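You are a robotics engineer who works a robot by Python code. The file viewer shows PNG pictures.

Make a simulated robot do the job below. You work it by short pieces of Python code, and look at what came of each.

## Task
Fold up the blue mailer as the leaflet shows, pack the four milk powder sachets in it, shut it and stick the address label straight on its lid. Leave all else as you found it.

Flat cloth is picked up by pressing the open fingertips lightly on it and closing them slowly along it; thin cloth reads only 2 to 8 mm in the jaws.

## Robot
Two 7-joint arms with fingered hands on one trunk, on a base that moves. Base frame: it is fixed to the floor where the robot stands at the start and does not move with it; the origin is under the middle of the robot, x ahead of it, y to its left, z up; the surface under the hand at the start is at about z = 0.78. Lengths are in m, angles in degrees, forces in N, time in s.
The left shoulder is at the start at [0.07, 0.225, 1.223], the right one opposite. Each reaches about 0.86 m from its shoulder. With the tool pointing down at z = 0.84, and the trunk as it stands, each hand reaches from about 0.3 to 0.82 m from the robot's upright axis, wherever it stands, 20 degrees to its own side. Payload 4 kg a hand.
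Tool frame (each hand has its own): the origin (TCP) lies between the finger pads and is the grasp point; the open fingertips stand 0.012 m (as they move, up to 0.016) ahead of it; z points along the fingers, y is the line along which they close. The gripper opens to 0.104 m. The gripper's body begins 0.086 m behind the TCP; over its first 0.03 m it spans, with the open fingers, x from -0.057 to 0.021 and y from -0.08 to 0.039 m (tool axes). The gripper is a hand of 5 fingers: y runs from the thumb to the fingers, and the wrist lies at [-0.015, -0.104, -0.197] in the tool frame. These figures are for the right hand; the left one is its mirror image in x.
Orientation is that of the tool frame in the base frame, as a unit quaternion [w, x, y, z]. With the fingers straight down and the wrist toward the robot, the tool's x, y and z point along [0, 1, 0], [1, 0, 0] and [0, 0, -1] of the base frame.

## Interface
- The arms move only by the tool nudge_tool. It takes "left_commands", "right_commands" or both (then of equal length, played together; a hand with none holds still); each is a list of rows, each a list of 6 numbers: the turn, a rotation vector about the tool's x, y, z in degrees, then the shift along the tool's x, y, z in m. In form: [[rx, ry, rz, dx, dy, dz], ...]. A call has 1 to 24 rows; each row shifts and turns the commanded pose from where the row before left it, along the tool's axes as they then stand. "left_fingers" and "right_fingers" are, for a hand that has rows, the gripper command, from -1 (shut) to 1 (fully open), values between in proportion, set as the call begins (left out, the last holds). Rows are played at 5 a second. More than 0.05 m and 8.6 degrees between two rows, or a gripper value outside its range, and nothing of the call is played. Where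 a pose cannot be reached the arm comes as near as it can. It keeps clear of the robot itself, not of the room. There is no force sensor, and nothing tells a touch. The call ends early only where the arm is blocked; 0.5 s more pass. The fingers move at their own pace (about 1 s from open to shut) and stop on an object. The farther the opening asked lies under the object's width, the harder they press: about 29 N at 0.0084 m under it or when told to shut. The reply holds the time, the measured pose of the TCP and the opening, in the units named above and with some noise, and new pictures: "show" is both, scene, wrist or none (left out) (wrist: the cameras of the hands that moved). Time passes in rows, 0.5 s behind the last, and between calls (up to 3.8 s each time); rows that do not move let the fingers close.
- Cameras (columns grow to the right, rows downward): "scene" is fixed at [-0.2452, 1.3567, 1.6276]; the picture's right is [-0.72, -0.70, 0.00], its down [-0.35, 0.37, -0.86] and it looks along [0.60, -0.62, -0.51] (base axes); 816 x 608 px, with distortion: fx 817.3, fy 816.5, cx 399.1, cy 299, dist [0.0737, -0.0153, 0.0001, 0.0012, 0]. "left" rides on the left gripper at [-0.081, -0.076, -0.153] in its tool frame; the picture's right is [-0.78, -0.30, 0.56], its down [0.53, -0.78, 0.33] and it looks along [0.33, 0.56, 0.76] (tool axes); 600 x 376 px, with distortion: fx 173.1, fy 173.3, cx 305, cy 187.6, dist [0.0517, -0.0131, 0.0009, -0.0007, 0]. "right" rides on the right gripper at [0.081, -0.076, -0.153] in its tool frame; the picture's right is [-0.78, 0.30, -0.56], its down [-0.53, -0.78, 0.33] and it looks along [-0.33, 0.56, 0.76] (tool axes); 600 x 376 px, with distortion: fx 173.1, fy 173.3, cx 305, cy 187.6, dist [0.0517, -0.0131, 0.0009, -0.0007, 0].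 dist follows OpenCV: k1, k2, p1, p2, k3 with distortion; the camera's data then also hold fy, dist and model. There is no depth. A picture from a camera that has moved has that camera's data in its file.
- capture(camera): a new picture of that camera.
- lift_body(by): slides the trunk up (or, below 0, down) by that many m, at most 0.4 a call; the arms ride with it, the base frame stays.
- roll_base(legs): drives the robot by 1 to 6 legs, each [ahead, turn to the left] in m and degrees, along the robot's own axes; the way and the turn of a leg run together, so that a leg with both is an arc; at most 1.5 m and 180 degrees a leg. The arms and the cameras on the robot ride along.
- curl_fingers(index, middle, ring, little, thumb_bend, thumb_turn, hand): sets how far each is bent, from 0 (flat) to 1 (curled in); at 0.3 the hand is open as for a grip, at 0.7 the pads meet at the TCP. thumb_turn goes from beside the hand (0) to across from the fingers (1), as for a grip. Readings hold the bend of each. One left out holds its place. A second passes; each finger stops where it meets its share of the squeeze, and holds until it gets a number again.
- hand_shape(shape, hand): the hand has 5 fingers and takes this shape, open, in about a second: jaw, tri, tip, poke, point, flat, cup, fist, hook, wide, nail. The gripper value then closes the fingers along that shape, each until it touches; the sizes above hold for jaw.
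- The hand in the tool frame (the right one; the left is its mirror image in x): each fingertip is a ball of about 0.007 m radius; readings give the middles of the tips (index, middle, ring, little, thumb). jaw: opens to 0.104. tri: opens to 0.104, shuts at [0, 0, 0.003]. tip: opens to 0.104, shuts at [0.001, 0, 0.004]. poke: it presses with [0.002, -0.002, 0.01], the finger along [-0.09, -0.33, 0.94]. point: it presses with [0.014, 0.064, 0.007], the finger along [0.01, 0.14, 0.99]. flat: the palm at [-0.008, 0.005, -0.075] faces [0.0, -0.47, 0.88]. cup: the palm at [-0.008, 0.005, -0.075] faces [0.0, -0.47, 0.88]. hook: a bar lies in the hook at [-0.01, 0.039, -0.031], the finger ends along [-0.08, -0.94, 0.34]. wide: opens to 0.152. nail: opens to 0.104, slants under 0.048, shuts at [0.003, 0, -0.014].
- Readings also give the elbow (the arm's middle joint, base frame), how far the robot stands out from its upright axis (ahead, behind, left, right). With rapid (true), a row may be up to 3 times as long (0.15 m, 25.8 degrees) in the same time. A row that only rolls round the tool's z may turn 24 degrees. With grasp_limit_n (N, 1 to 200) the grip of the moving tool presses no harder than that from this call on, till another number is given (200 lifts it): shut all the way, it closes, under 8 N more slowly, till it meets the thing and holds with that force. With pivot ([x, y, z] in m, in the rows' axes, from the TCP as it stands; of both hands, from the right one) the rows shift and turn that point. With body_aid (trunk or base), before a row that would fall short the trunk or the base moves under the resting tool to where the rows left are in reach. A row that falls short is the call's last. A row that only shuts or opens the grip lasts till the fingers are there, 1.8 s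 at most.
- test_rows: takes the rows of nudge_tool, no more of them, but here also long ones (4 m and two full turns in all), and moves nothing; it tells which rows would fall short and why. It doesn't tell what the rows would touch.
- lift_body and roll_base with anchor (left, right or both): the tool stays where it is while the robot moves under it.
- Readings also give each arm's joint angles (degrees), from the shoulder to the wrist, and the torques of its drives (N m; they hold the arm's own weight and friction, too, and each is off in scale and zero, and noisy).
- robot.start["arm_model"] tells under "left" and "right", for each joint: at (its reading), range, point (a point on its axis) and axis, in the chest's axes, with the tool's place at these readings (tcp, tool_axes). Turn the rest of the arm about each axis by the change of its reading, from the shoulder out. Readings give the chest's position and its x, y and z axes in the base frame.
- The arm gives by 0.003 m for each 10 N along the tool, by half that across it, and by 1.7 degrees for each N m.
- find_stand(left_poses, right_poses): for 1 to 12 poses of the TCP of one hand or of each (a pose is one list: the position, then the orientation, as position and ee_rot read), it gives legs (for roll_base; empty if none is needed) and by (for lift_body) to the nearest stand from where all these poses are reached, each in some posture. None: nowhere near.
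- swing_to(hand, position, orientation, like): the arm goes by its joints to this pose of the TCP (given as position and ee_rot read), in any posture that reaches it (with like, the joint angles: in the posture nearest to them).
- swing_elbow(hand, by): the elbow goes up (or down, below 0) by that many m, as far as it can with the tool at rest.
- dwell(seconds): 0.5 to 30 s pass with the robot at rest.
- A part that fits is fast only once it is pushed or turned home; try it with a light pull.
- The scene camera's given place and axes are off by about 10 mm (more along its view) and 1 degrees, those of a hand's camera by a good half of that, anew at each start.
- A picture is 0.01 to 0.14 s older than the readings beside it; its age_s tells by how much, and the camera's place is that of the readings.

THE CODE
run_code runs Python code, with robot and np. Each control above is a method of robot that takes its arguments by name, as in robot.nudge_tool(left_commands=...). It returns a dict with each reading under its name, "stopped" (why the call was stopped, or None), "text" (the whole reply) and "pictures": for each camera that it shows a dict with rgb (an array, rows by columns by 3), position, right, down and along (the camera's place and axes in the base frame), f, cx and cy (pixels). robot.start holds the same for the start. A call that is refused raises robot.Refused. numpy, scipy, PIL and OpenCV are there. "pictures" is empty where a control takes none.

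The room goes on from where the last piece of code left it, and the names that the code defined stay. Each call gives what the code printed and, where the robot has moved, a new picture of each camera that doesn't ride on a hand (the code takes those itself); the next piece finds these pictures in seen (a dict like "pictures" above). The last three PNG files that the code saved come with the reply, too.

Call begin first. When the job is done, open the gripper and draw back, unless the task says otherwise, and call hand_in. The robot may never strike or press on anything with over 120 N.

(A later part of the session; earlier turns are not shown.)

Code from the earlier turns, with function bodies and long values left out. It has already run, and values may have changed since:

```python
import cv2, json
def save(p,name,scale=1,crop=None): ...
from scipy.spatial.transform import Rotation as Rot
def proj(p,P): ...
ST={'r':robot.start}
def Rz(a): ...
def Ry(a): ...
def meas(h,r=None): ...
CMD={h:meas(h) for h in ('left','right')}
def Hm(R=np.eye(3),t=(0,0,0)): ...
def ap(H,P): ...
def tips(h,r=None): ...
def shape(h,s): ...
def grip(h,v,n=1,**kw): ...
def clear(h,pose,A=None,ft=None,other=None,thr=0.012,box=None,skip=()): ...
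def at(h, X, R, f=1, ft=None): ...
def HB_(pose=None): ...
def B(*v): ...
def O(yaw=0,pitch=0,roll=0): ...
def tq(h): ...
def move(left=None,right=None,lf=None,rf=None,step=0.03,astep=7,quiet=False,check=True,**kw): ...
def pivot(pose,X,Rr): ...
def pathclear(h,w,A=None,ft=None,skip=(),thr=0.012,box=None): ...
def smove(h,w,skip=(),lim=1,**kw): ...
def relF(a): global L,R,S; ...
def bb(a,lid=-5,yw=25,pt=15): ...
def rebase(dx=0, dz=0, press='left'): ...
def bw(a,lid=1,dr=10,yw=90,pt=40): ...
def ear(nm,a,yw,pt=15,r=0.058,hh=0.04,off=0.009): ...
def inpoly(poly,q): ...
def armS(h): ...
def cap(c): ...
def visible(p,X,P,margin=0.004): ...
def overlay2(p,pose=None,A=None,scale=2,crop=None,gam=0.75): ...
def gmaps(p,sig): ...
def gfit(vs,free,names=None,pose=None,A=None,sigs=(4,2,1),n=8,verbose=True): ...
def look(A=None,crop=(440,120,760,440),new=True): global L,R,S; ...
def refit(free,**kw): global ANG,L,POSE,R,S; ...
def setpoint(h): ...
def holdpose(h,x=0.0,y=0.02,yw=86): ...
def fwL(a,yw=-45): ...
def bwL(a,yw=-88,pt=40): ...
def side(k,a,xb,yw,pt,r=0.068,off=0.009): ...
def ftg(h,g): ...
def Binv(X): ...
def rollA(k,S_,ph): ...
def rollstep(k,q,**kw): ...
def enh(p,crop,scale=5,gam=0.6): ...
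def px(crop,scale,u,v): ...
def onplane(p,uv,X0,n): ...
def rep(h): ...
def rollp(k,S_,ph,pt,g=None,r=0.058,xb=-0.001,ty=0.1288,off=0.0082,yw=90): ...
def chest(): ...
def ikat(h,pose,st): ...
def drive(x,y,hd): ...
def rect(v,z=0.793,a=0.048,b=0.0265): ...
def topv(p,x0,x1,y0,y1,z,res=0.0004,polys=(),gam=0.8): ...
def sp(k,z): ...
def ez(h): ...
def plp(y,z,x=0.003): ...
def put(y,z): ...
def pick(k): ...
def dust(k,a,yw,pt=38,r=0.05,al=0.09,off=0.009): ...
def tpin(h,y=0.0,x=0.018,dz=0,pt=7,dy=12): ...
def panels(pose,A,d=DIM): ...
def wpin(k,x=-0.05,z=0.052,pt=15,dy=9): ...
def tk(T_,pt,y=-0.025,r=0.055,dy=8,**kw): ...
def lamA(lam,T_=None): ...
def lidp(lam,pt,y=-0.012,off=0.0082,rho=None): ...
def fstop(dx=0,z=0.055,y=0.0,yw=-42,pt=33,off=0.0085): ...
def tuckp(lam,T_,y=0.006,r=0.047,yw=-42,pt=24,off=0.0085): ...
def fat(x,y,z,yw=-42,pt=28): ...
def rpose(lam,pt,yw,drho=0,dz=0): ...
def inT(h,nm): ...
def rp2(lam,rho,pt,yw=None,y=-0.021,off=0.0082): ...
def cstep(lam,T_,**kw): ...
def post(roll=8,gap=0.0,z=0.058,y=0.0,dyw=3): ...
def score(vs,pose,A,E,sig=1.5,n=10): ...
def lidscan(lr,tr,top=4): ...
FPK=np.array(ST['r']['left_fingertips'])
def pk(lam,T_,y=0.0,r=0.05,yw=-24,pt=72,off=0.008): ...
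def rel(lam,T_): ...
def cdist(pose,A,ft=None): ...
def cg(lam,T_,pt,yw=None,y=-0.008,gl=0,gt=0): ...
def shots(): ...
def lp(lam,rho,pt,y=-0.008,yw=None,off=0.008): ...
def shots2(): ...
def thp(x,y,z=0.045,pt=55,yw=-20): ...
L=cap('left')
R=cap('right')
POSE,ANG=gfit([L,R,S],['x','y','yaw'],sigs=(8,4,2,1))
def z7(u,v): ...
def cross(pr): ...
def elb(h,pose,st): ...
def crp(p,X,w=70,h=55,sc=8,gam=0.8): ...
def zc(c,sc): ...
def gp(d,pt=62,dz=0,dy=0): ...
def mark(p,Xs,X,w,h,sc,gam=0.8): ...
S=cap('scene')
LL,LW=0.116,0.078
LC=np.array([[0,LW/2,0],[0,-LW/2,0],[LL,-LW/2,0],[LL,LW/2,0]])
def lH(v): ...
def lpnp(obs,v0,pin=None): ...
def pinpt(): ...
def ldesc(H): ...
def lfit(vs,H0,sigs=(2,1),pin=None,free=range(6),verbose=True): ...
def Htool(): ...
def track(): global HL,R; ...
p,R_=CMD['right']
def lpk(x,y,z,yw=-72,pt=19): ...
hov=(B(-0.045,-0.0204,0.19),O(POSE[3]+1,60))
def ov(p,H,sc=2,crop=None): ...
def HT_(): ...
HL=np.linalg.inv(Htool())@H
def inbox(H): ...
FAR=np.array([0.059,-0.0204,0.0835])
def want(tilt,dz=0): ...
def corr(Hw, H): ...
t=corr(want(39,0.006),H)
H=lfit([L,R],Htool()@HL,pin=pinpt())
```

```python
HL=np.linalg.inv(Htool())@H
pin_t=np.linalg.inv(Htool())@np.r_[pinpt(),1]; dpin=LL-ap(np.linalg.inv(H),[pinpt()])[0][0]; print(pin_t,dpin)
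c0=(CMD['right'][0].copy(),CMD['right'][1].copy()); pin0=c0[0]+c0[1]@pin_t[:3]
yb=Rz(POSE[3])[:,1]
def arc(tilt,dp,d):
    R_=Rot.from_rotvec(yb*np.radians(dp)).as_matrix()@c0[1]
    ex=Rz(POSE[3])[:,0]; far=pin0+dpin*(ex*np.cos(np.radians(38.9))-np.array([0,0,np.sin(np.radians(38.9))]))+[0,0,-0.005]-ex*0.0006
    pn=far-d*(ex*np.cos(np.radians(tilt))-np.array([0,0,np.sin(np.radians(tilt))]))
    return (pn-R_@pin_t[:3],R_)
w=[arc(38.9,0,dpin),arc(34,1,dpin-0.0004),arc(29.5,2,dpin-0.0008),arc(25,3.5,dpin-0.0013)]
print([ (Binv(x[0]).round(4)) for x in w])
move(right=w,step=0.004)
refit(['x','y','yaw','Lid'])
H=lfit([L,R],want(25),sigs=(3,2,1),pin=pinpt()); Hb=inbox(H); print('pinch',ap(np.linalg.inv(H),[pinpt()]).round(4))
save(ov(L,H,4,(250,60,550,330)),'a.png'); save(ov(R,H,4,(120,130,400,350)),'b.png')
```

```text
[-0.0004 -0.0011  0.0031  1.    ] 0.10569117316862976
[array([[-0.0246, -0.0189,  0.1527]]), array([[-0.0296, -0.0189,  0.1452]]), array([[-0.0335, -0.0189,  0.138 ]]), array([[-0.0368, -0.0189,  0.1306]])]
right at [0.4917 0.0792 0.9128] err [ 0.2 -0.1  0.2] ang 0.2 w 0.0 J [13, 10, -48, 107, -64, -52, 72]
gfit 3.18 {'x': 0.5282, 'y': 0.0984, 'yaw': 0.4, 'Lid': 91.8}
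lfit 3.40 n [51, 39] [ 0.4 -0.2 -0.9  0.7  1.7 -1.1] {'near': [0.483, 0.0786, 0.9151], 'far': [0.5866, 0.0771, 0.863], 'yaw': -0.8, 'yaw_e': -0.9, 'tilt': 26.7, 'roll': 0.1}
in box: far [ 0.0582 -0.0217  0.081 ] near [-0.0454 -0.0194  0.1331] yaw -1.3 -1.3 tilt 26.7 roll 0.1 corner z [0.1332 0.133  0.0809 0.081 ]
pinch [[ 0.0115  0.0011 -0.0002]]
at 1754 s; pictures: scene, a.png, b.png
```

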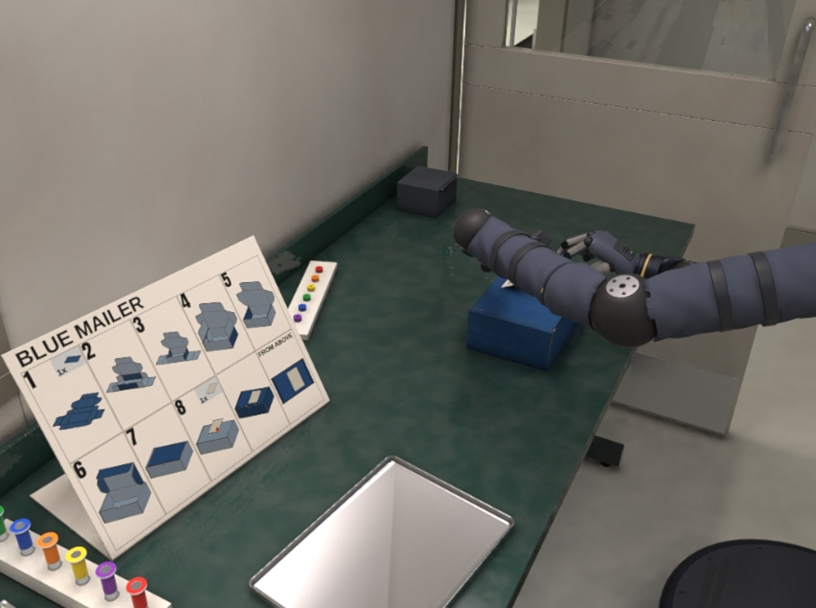

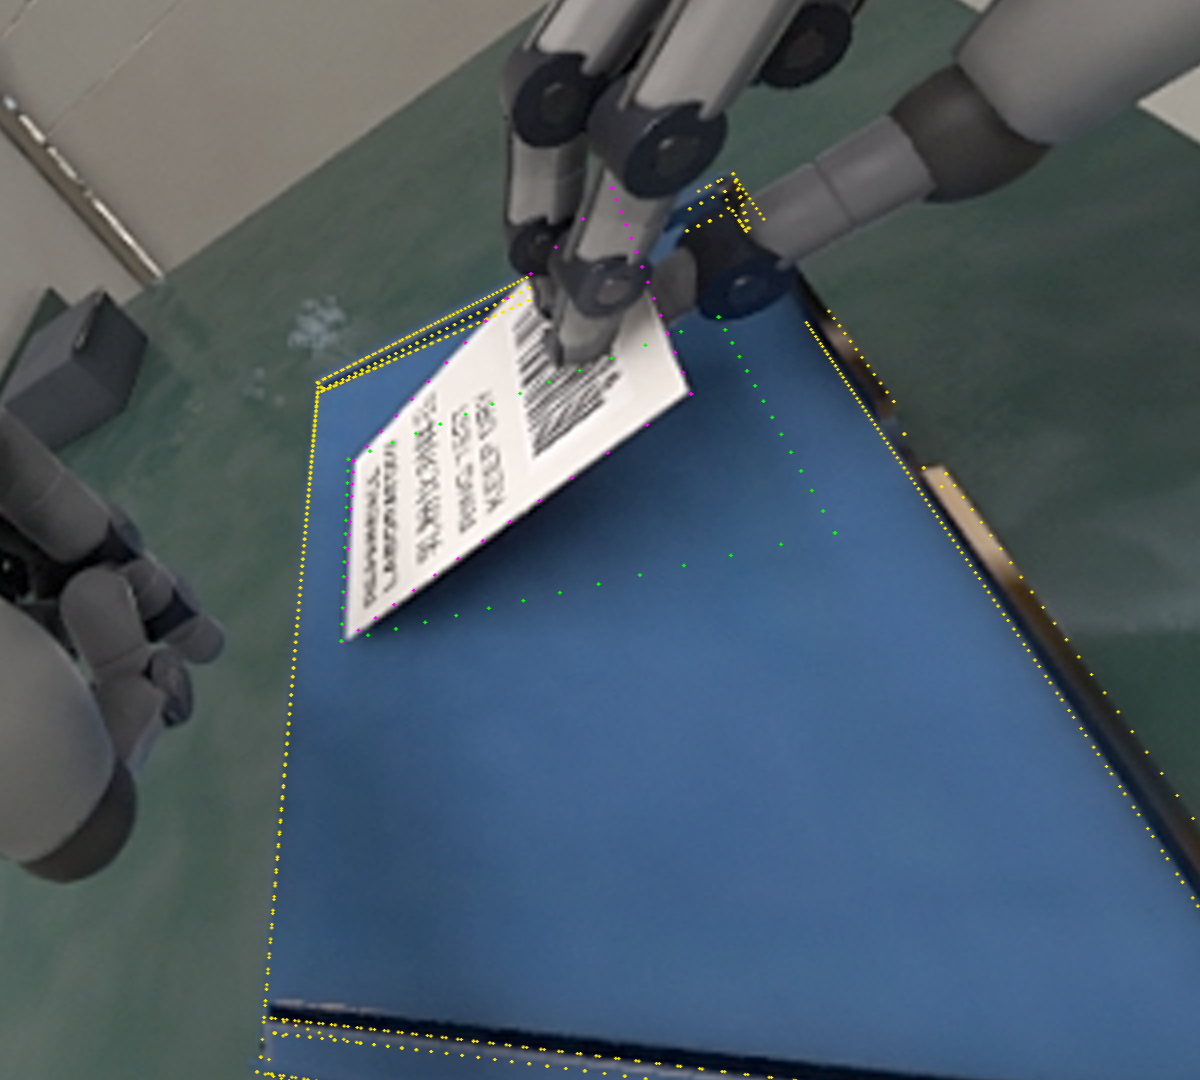

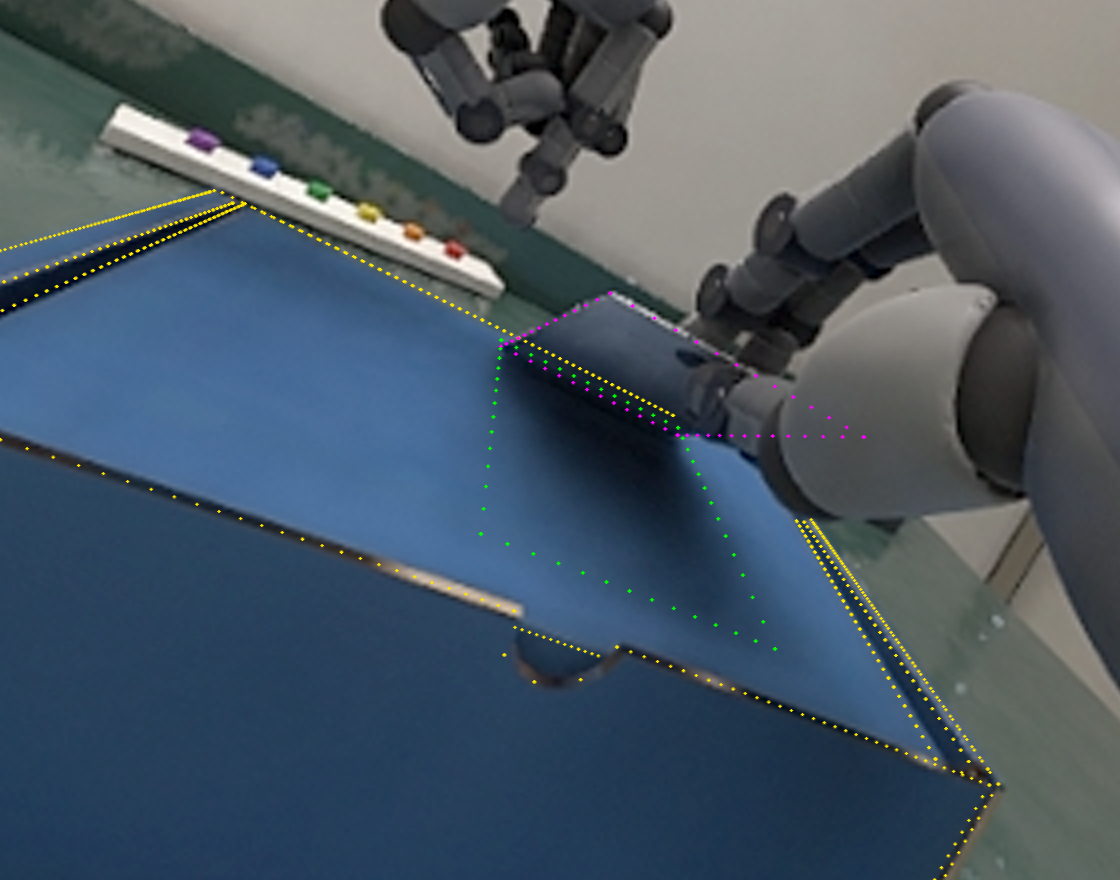

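```python
def sh(P_,dy): return (P_[0]+yb*dy,P_[1])
w=[sh(arc(20,5,dpin-0.0018),-0.0005),sh(arc(15,6,dpin-0.0022),-0.001),sh(arc(11,7,dpin-0.0026),-0.0012)]
print([ (Binv(x[0]).round(4)) for x in w]); print(clear('right',w[-1],other=meas('left'),thr=0.03))
move(right=w,step=0.004)
refit(['x','y','yaw','Lid'])
H=lfit([L,R],want(12,-0.002),sigs=(3,2,1),pin=pinpt()); Hb=inbox(H); print('pinch',ap(np.linalg.inv(H),[pinpt()]).round(4), Binv(tips('right')[4]))
save(ov(L,H,4,(250,60,550,330)),'a.png'); save(enh(R,(200,140,380,300),6,0.7),'b.png')
```

```text
[array([[-0.0397, -0.0194,  0.122 ]]), array([[-0.042 , -0.0199,  0.1133]]), array([[-0.0432, -0.0201,  0.1062]])]
{'F': ('th2', 12), 'Lid': ('th2', 15), 'T': ('th2', 16)}
right at [0.4846 0.0777 0.8898] err [-0.6 -0.3  1.6] ang 0.3 w 0.0 J [11, 10, -48, 106, -62, -52, 72]
gfit 3.17 {'x': 0.5279, 'y': 0.0981, 'yaw': 0.4, 'Lid': 92.0}
lfit 3.57 n [53, 35] [ 0.9  0.9  1.2  1.6  0.3 -1.1] {'near': [0.4748, 0.0794, 0.8889], 'far': [0.5881, 0.0779, 0.8642], 'yaw': -0.8, 'yaw_e': -1.1, 'tilt': 12.3, 'roll': 1.4}
in box: far [ 0.06   -0.0206  0.0822] near [-0.0533 -0.0184  0.1069] yaw -1.1 -1.4 tilt 12.3 roll 1.4 corner z [0.1079 0.106  0.0812 0.0831]
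pinch [[ 0.0115 -0.002  -0.0001]] [[-0.0462 -0.0208  0.0999]]
at 1756 s; pictures: scene, a.png, b.png
```

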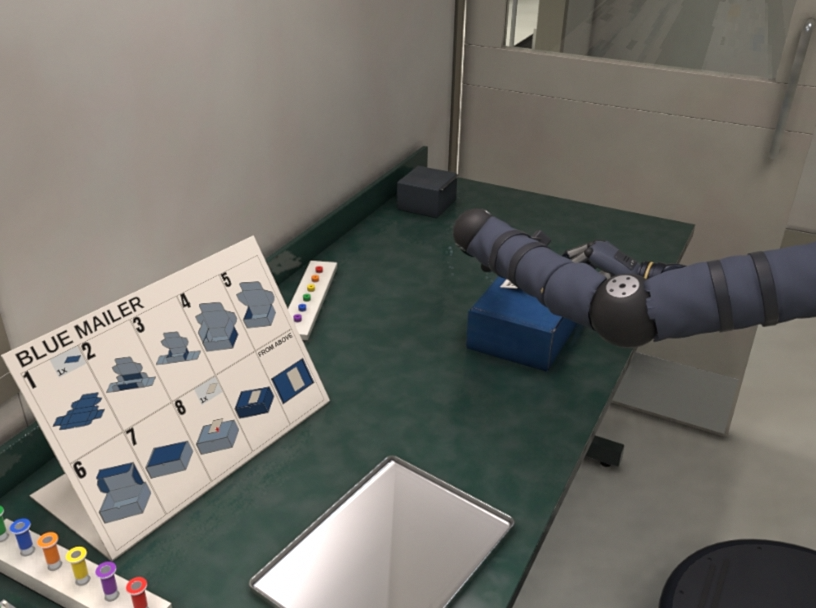

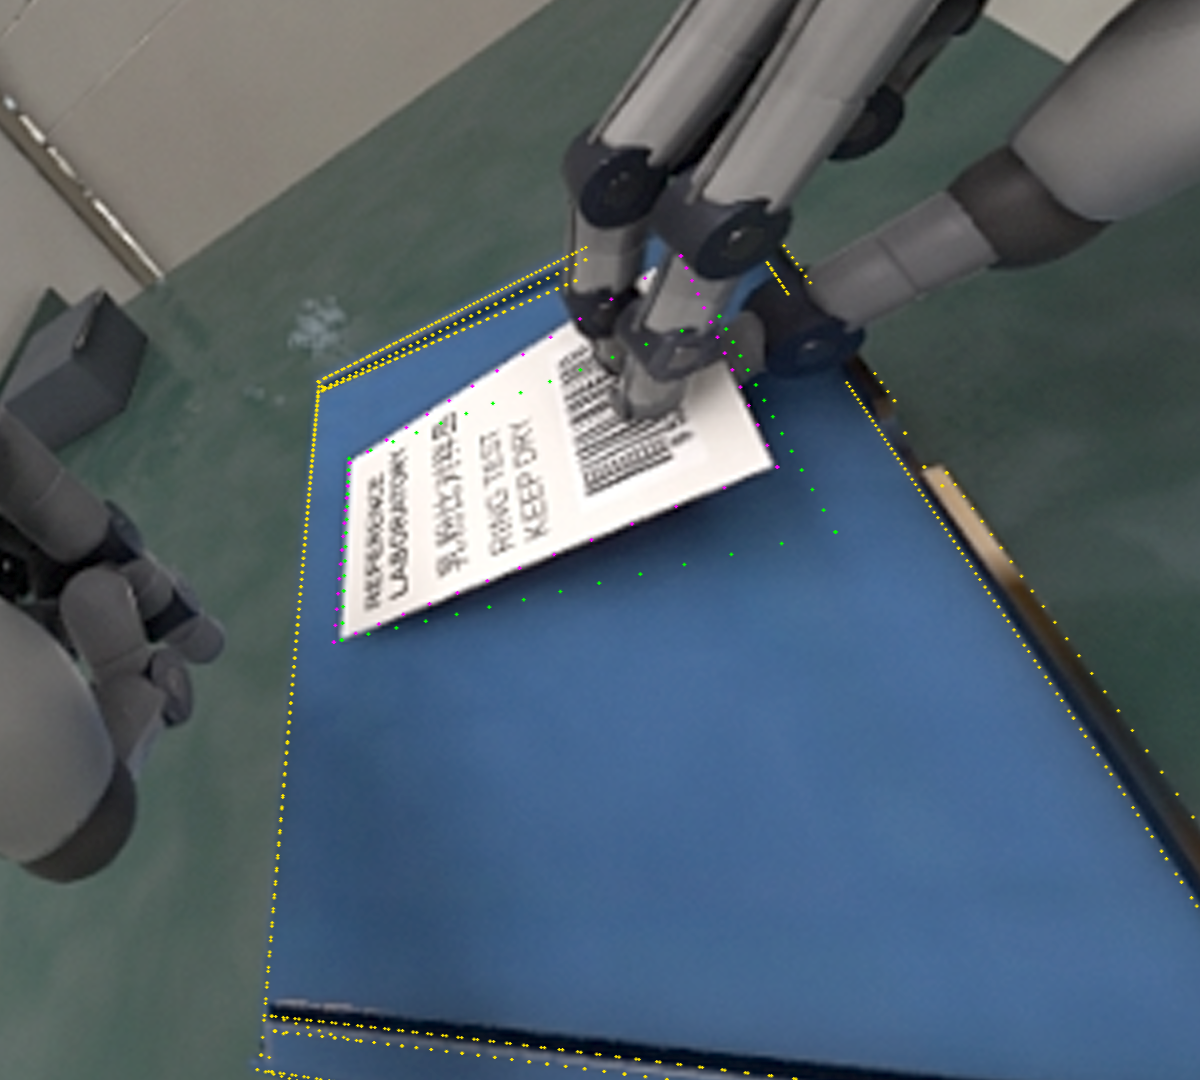

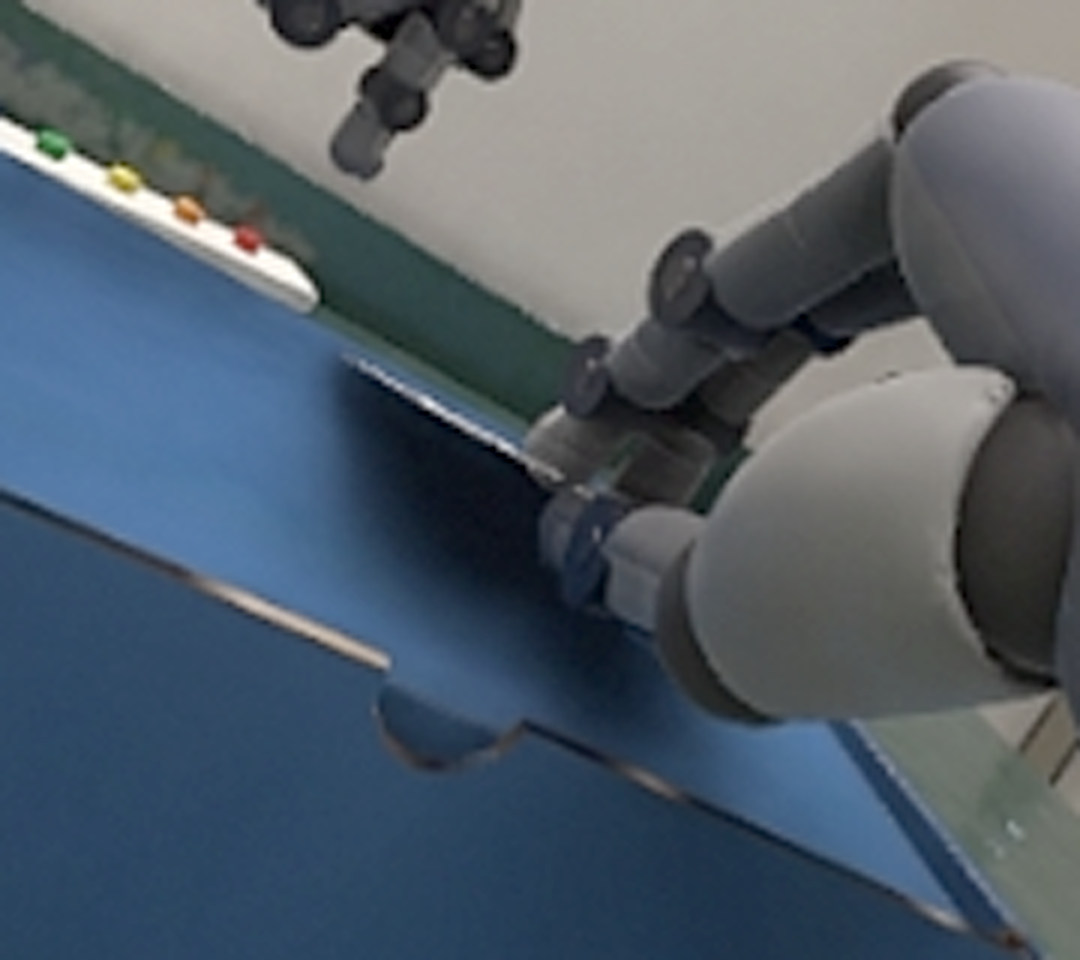

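```python
fc=B(0.06,-0.0206,0.082); Rr=Rz(1.2); p,R_=CMD['right']
move(right=(fc+Rr@(p-fc)+[0,0,-0.002],Rr@R_),step=0.001,astep=0.5)
FPK2=np.array(ST['r']['left_fingertips'])
def lpk(x,y,z,yw=-72,pt=19): return at('left',B(x,y,z),O(yw,pt),0,FPK2)
t=lpk(0.048,-0.0204,0.103); print(clear('left',t,other=meas('right'),thr=0.03)); print(pathclear('left',t))
smove('left',t,lim=5,step=0.01)
refit(['x','y','yaw','Lid'])
H=lfit([L,R],H,sigs=(3,2,1),pin=pinpt()); Hb=inbox(H); print('pinch',ap(np.linalg.inv(H),[pinpt()]).round(4), Binv(tips('right')[4]), Binv(tips('left')[0]))
save(ov(L,H,4,(250,60,550,330)),'a.png'); save(enh(R,(200,140,380,300),6,0.7),'b.png')
```

```text
right at [0.4845 0.0756 0.888 ] err [-0.7 -0.2  1.8] ang 0.5 w 0.0 J [11, 12, -49, 106, -62, -52, 73]
{'B': ('idxT', 27), 'Lid': ('idxT', 14)}
{}
left at [0.578  0.0819 0.8865] err [ 0.1  2.5 -1.1] ang 0.2 w 0.0001 J [67, 22, -74, 63, 108, -42, -51]
gfit 3.06 {'x': 0.5289, 'y': 0.0974, 'yaw': 0.2, 'Lid': 91.8}
lfit 3.57 n [40, 37] [ 1.9 -1.2 -1.   0.5 -1.2  1.3] {'near': [0.4761, 0.077, 0.8862], 'far': [0.5899, 0.0781, 0.864], 'yaw': 0.5, 'yaw_e': 0.1, 'tilt': 11.1, 'roll': 2.1}
in box: far [ 0.0609 -0.0196  0.082 ] near [-0.053  -0.0202  0.1042] yaw 0.3 -0.1 tilt 11.1 roll 2.1 corner z [0.1057 0.1028 0.0806 0.0834]
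pinch [[ 0.0101 -0.0023 -0.0001]] [[-0.047  -0.0225  0.0979]] [[ 0.0472 -0.017   0.1019]]
at 1759 s; pictures: scene, a.png, b.png
```

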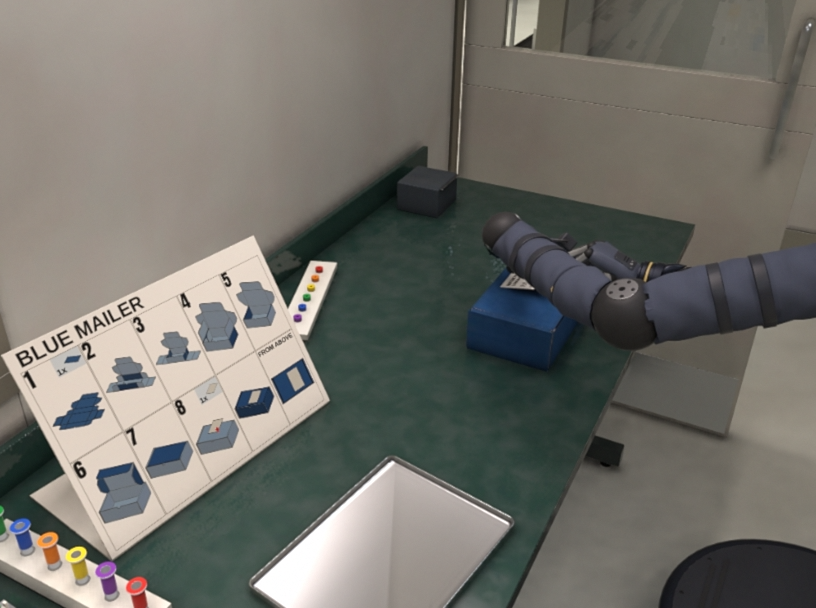

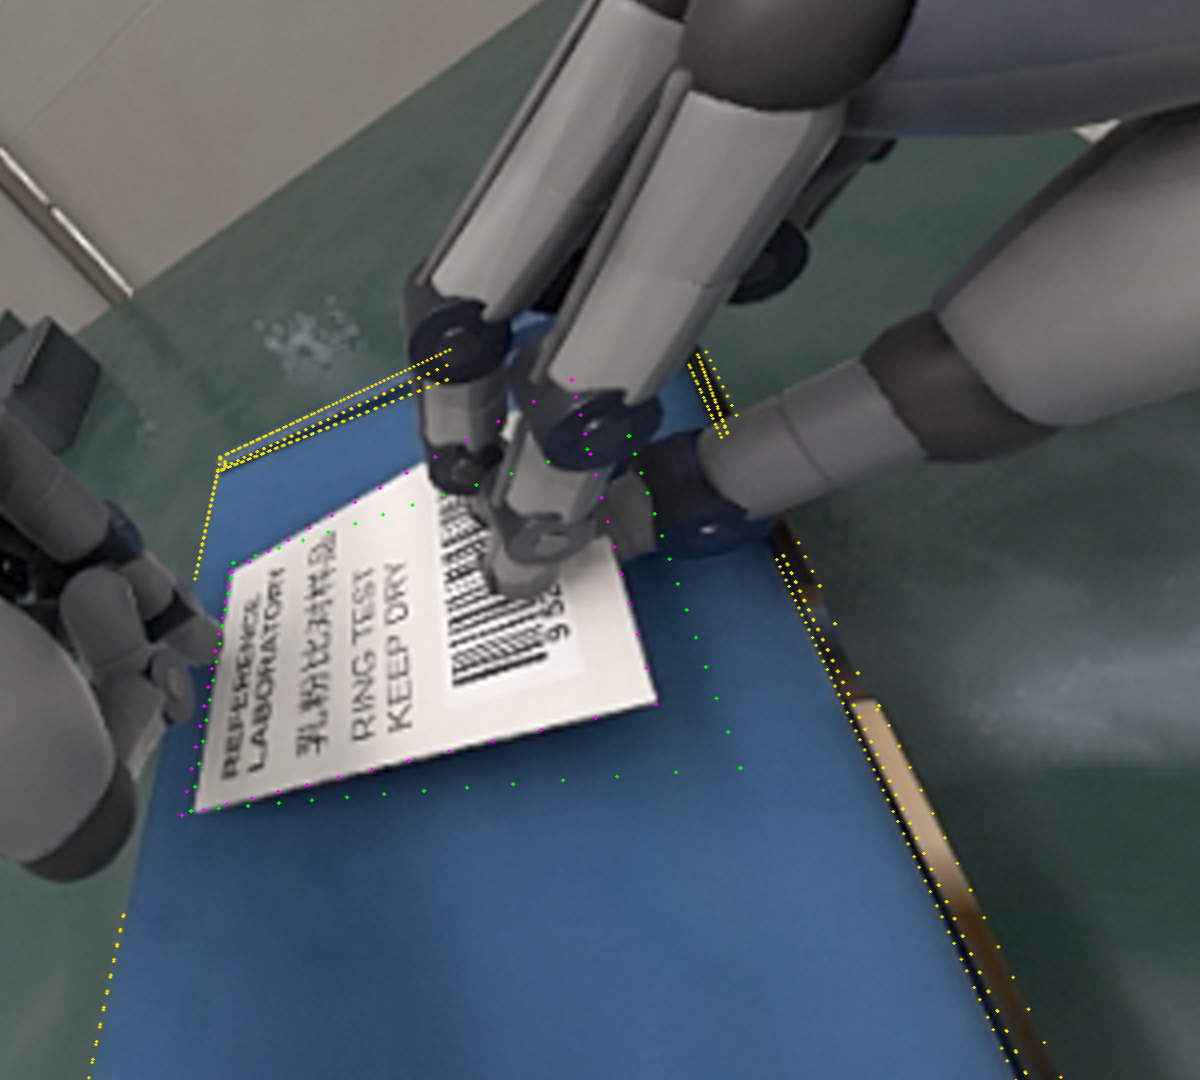

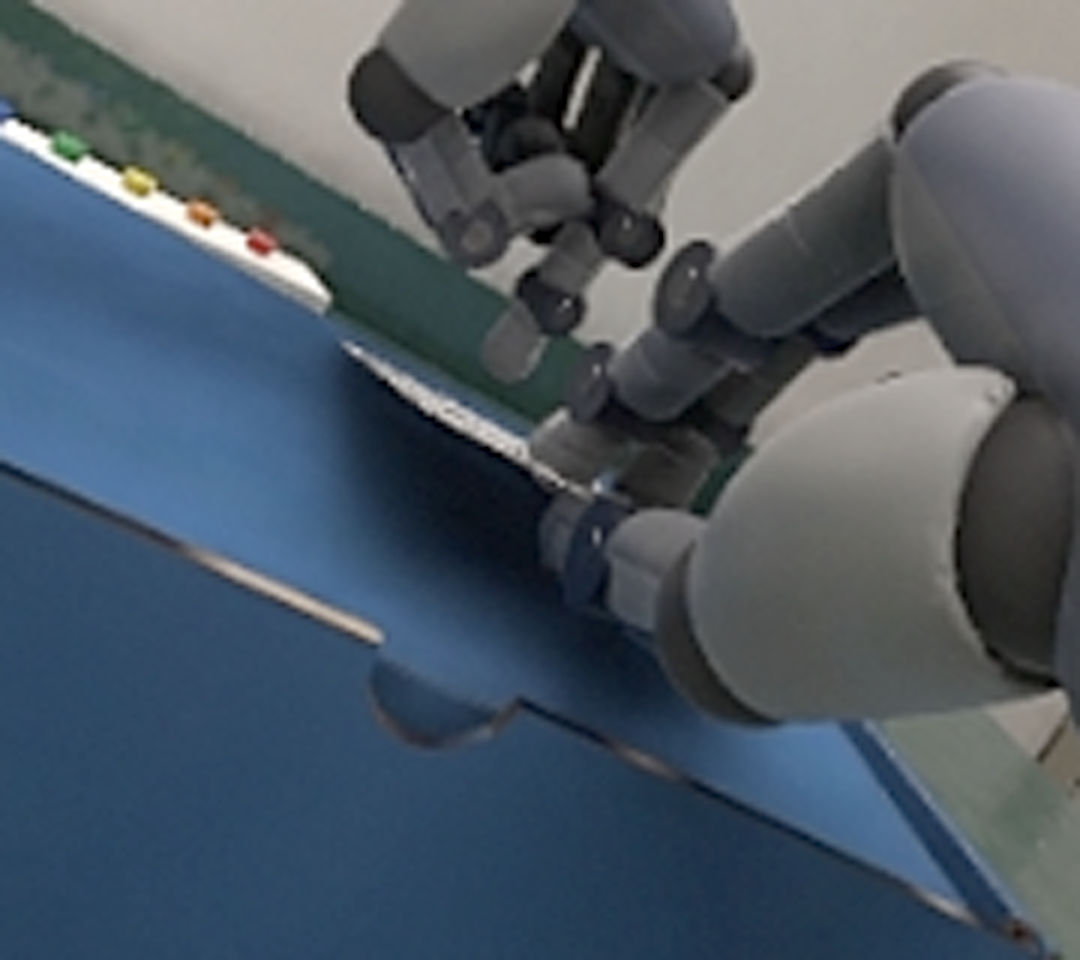

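```python
for z in (0.096,0.093,0.091,0.0895):
    move(left=lpk(0.047,-0.0225,z),step=0.002,quiet=True)
    print(z,Binv(tips('left')[0]).round(4),np.array(ST['r']['left_fingertips'])[0].round(4),np.round(tq('left'),1))
refit(['x','y','yaw','Lid'])
H=lfit([L,R],H,sigs=(2,1),pin=pinpt()); Hb=inbox(H)
save(ov(L,H,4,(250,60,550,330)),'a.png'); save(enh(R,(200,140,380,300),6,0.7),'b.png')
```

```text
0.096 [[ 0.0473 -0.0195  0.0962]] [-0.0022 -0.0002  0.0027] [17.8 -0.4  7.   2.3  0.4  0.7  0. ]
0.093 [[ 0.047  -0.0199  0.0929]] [-0.0022 -0.0002  0.0027] [17.9  0.5  6.9  2.9  0.5  0.6 -0. ]
0.091 [[ 0.0478 -0.0192  0.0902]] [-0.0022 -0.0002  0.0027] [17.2 -0.3  7.   2.2  0.4  0.5  0. ]
0.0895 [[ 0.0473 -0.0198  0.0903]] [-0.0022 -0.0002  0.0027] [15.7 -0.3  5.9  2.   0.3  0.1  0. ]
gfit 2.98 {'x': 0.5289, 'y': 0.0974, 'yaw': 0.3, 'Lid': 91.8}
lfit 3.50 n [35, 31] [ 0.4 -0.8  0.4 -0.2 -0.5  0.5] {'near': [0.4764, 0.0757, 0.886], 'far': [0.5904, 0.0777, 0.8647], 'yaw': 1.0, 'yaw_e': 0.6, 'tilt': 10.6, 'roll': 2.0}
in box: far [ 0.0614 -0.02    0.0827] near [-0.0527 -0.0215  0.104 ] yaw 0.7 0.4 tilt 10.6 roll 2.0 corner z [0.1053 0.1027 0.0814 0.0841]
at 1762 s; pictures: scene, a.png, b.png
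```

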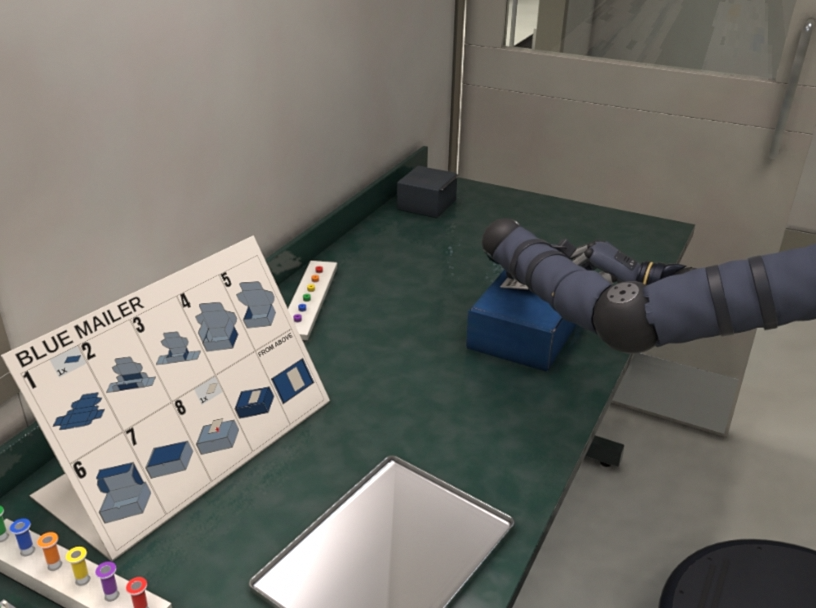

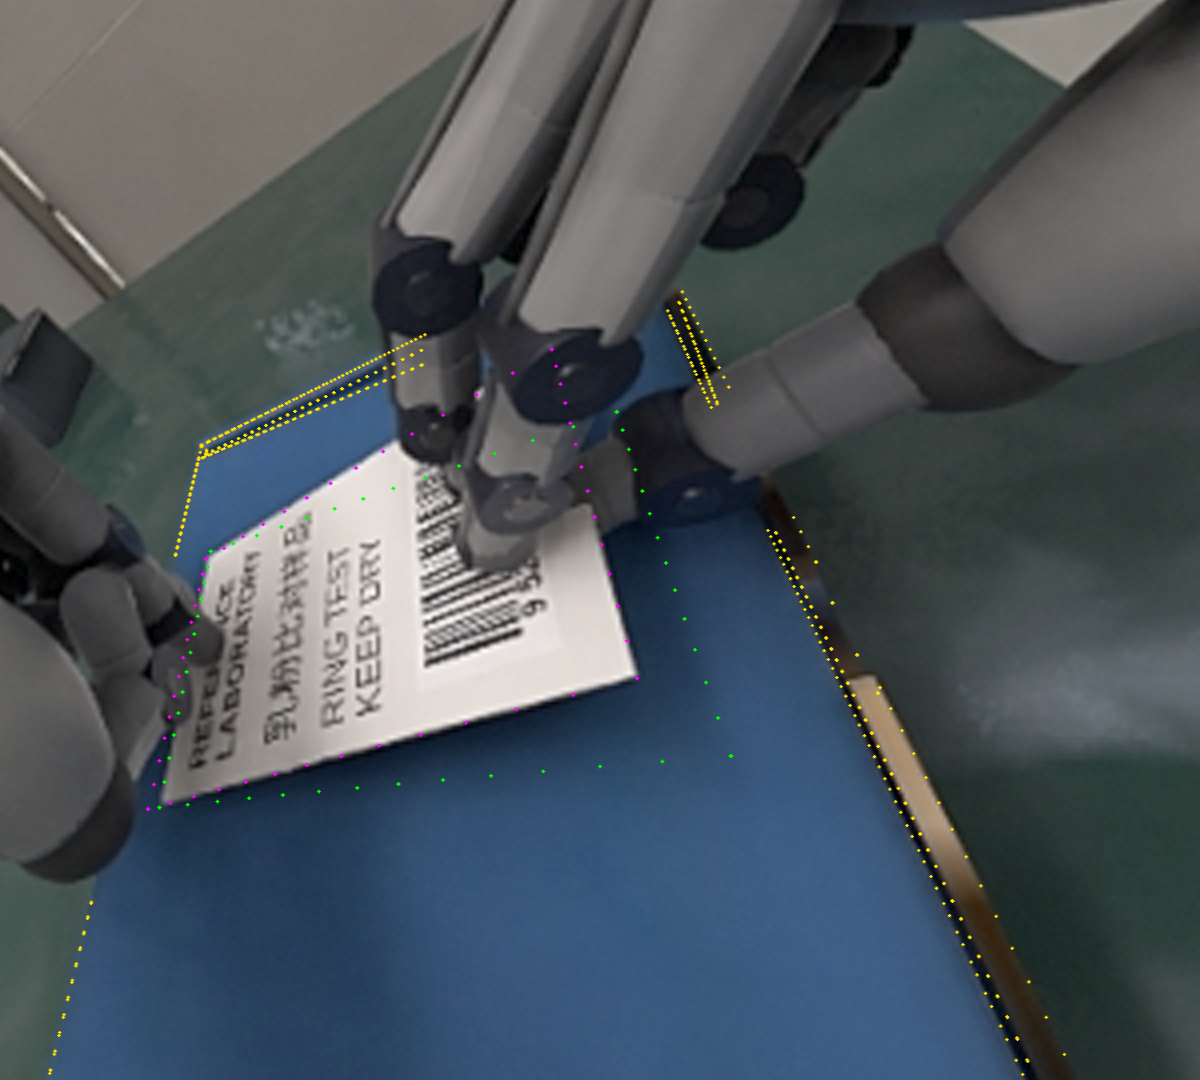

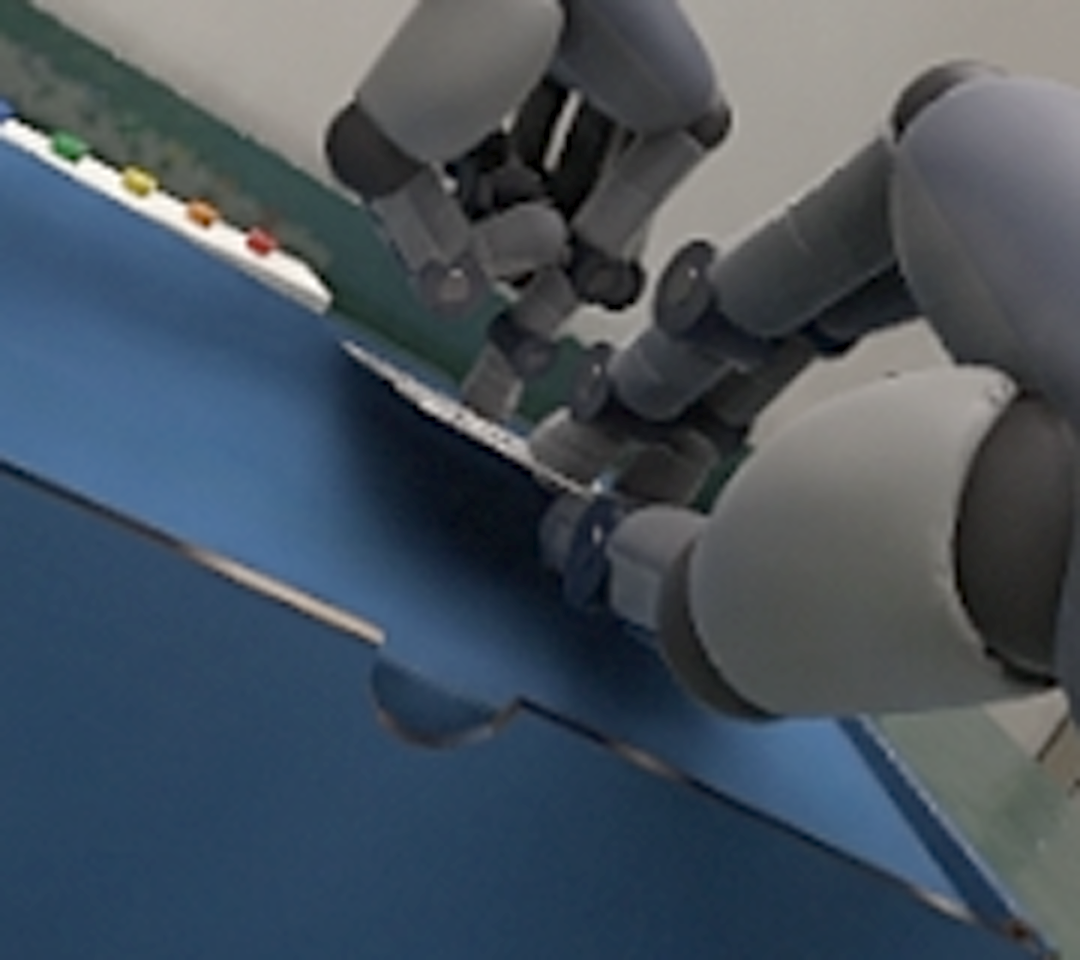

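```python
move(left=lpk(0.047,-0.0225,0.0882),step=0.002,quiet=True); print(np.round(tq('left'),1))
grip('right',-0.8,n=5); print(np.array(ST['r']['right_fingertips'])[[0,1,4]].round(4).tolist(),Binv(tips('right')[4]))
L=cap('left'); save(enh(L,(250,60,550,330),4,0.75),'a.png')
p,R_=CMD['right']; ex=Rz(POSE[3])[:,0]
move(right=[(p-ex*0.012+[0,0,0.000],R_),(p-ex*0.035+[0,0,0.004],R_)],step=0.002)
refit(['x','y','yaw','Lid'])
H=lfit([L,R],HT_(),sigs=(3,2,1)); Hb=inbox(H); print(np.round(tq('left'),1))
save(ov(L,H,4,(250,60,550,330)),'b.png'); save(enh(R,(200,140,380,300),6,0.7),'c.png')
```

```text
[14.9 -0.1  5.1  2.6  0.   0.1  0.1]
[[0.0091, 0.0092, 0.0042], [-0.0093, 0.0114, 0.0037], [-0.0005, -0.0125, 0.0029]] [[-0.0486 -0.0205  0.0937]]
right at [0.4498 0.0759 0.89  ] err [-0.4  0.2 -0.2] ang 0.4 w 0.0097 J [7, 13, -50, 112, -64, -54, 71]
gfit 3.04 {'x': 0.5287, 'y': 0.0969, 'yaw': 0.7, 'Lid': 90.8}
lfit 3.68 n [45, 39] [ 3.5 -1.3 -3.4 -0.7 -0.5 -0.6] {'near': [0.4746, 0.0751, 0.8581], 'far': [0.5905, 0.0754, 0.8627], 'yaw': 0.1, 'yaw_e': 0.1, 'tilt': -2.3, 'roll': -0.7}
in box: far [ 0.0616 -0.0223  0.0807] near [-0.0543 -0.0211  0.0761] yaw -0.6 -0.6 tilt -2.3 roll -0.7 corner z [0.0757 0.0766 0.0812 0.0803]
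[16.7  0.9  5.5  2.1  0.1  0.2  0. ]
at 1769 s; pictures: scene, a.png, b.png, c.png
```

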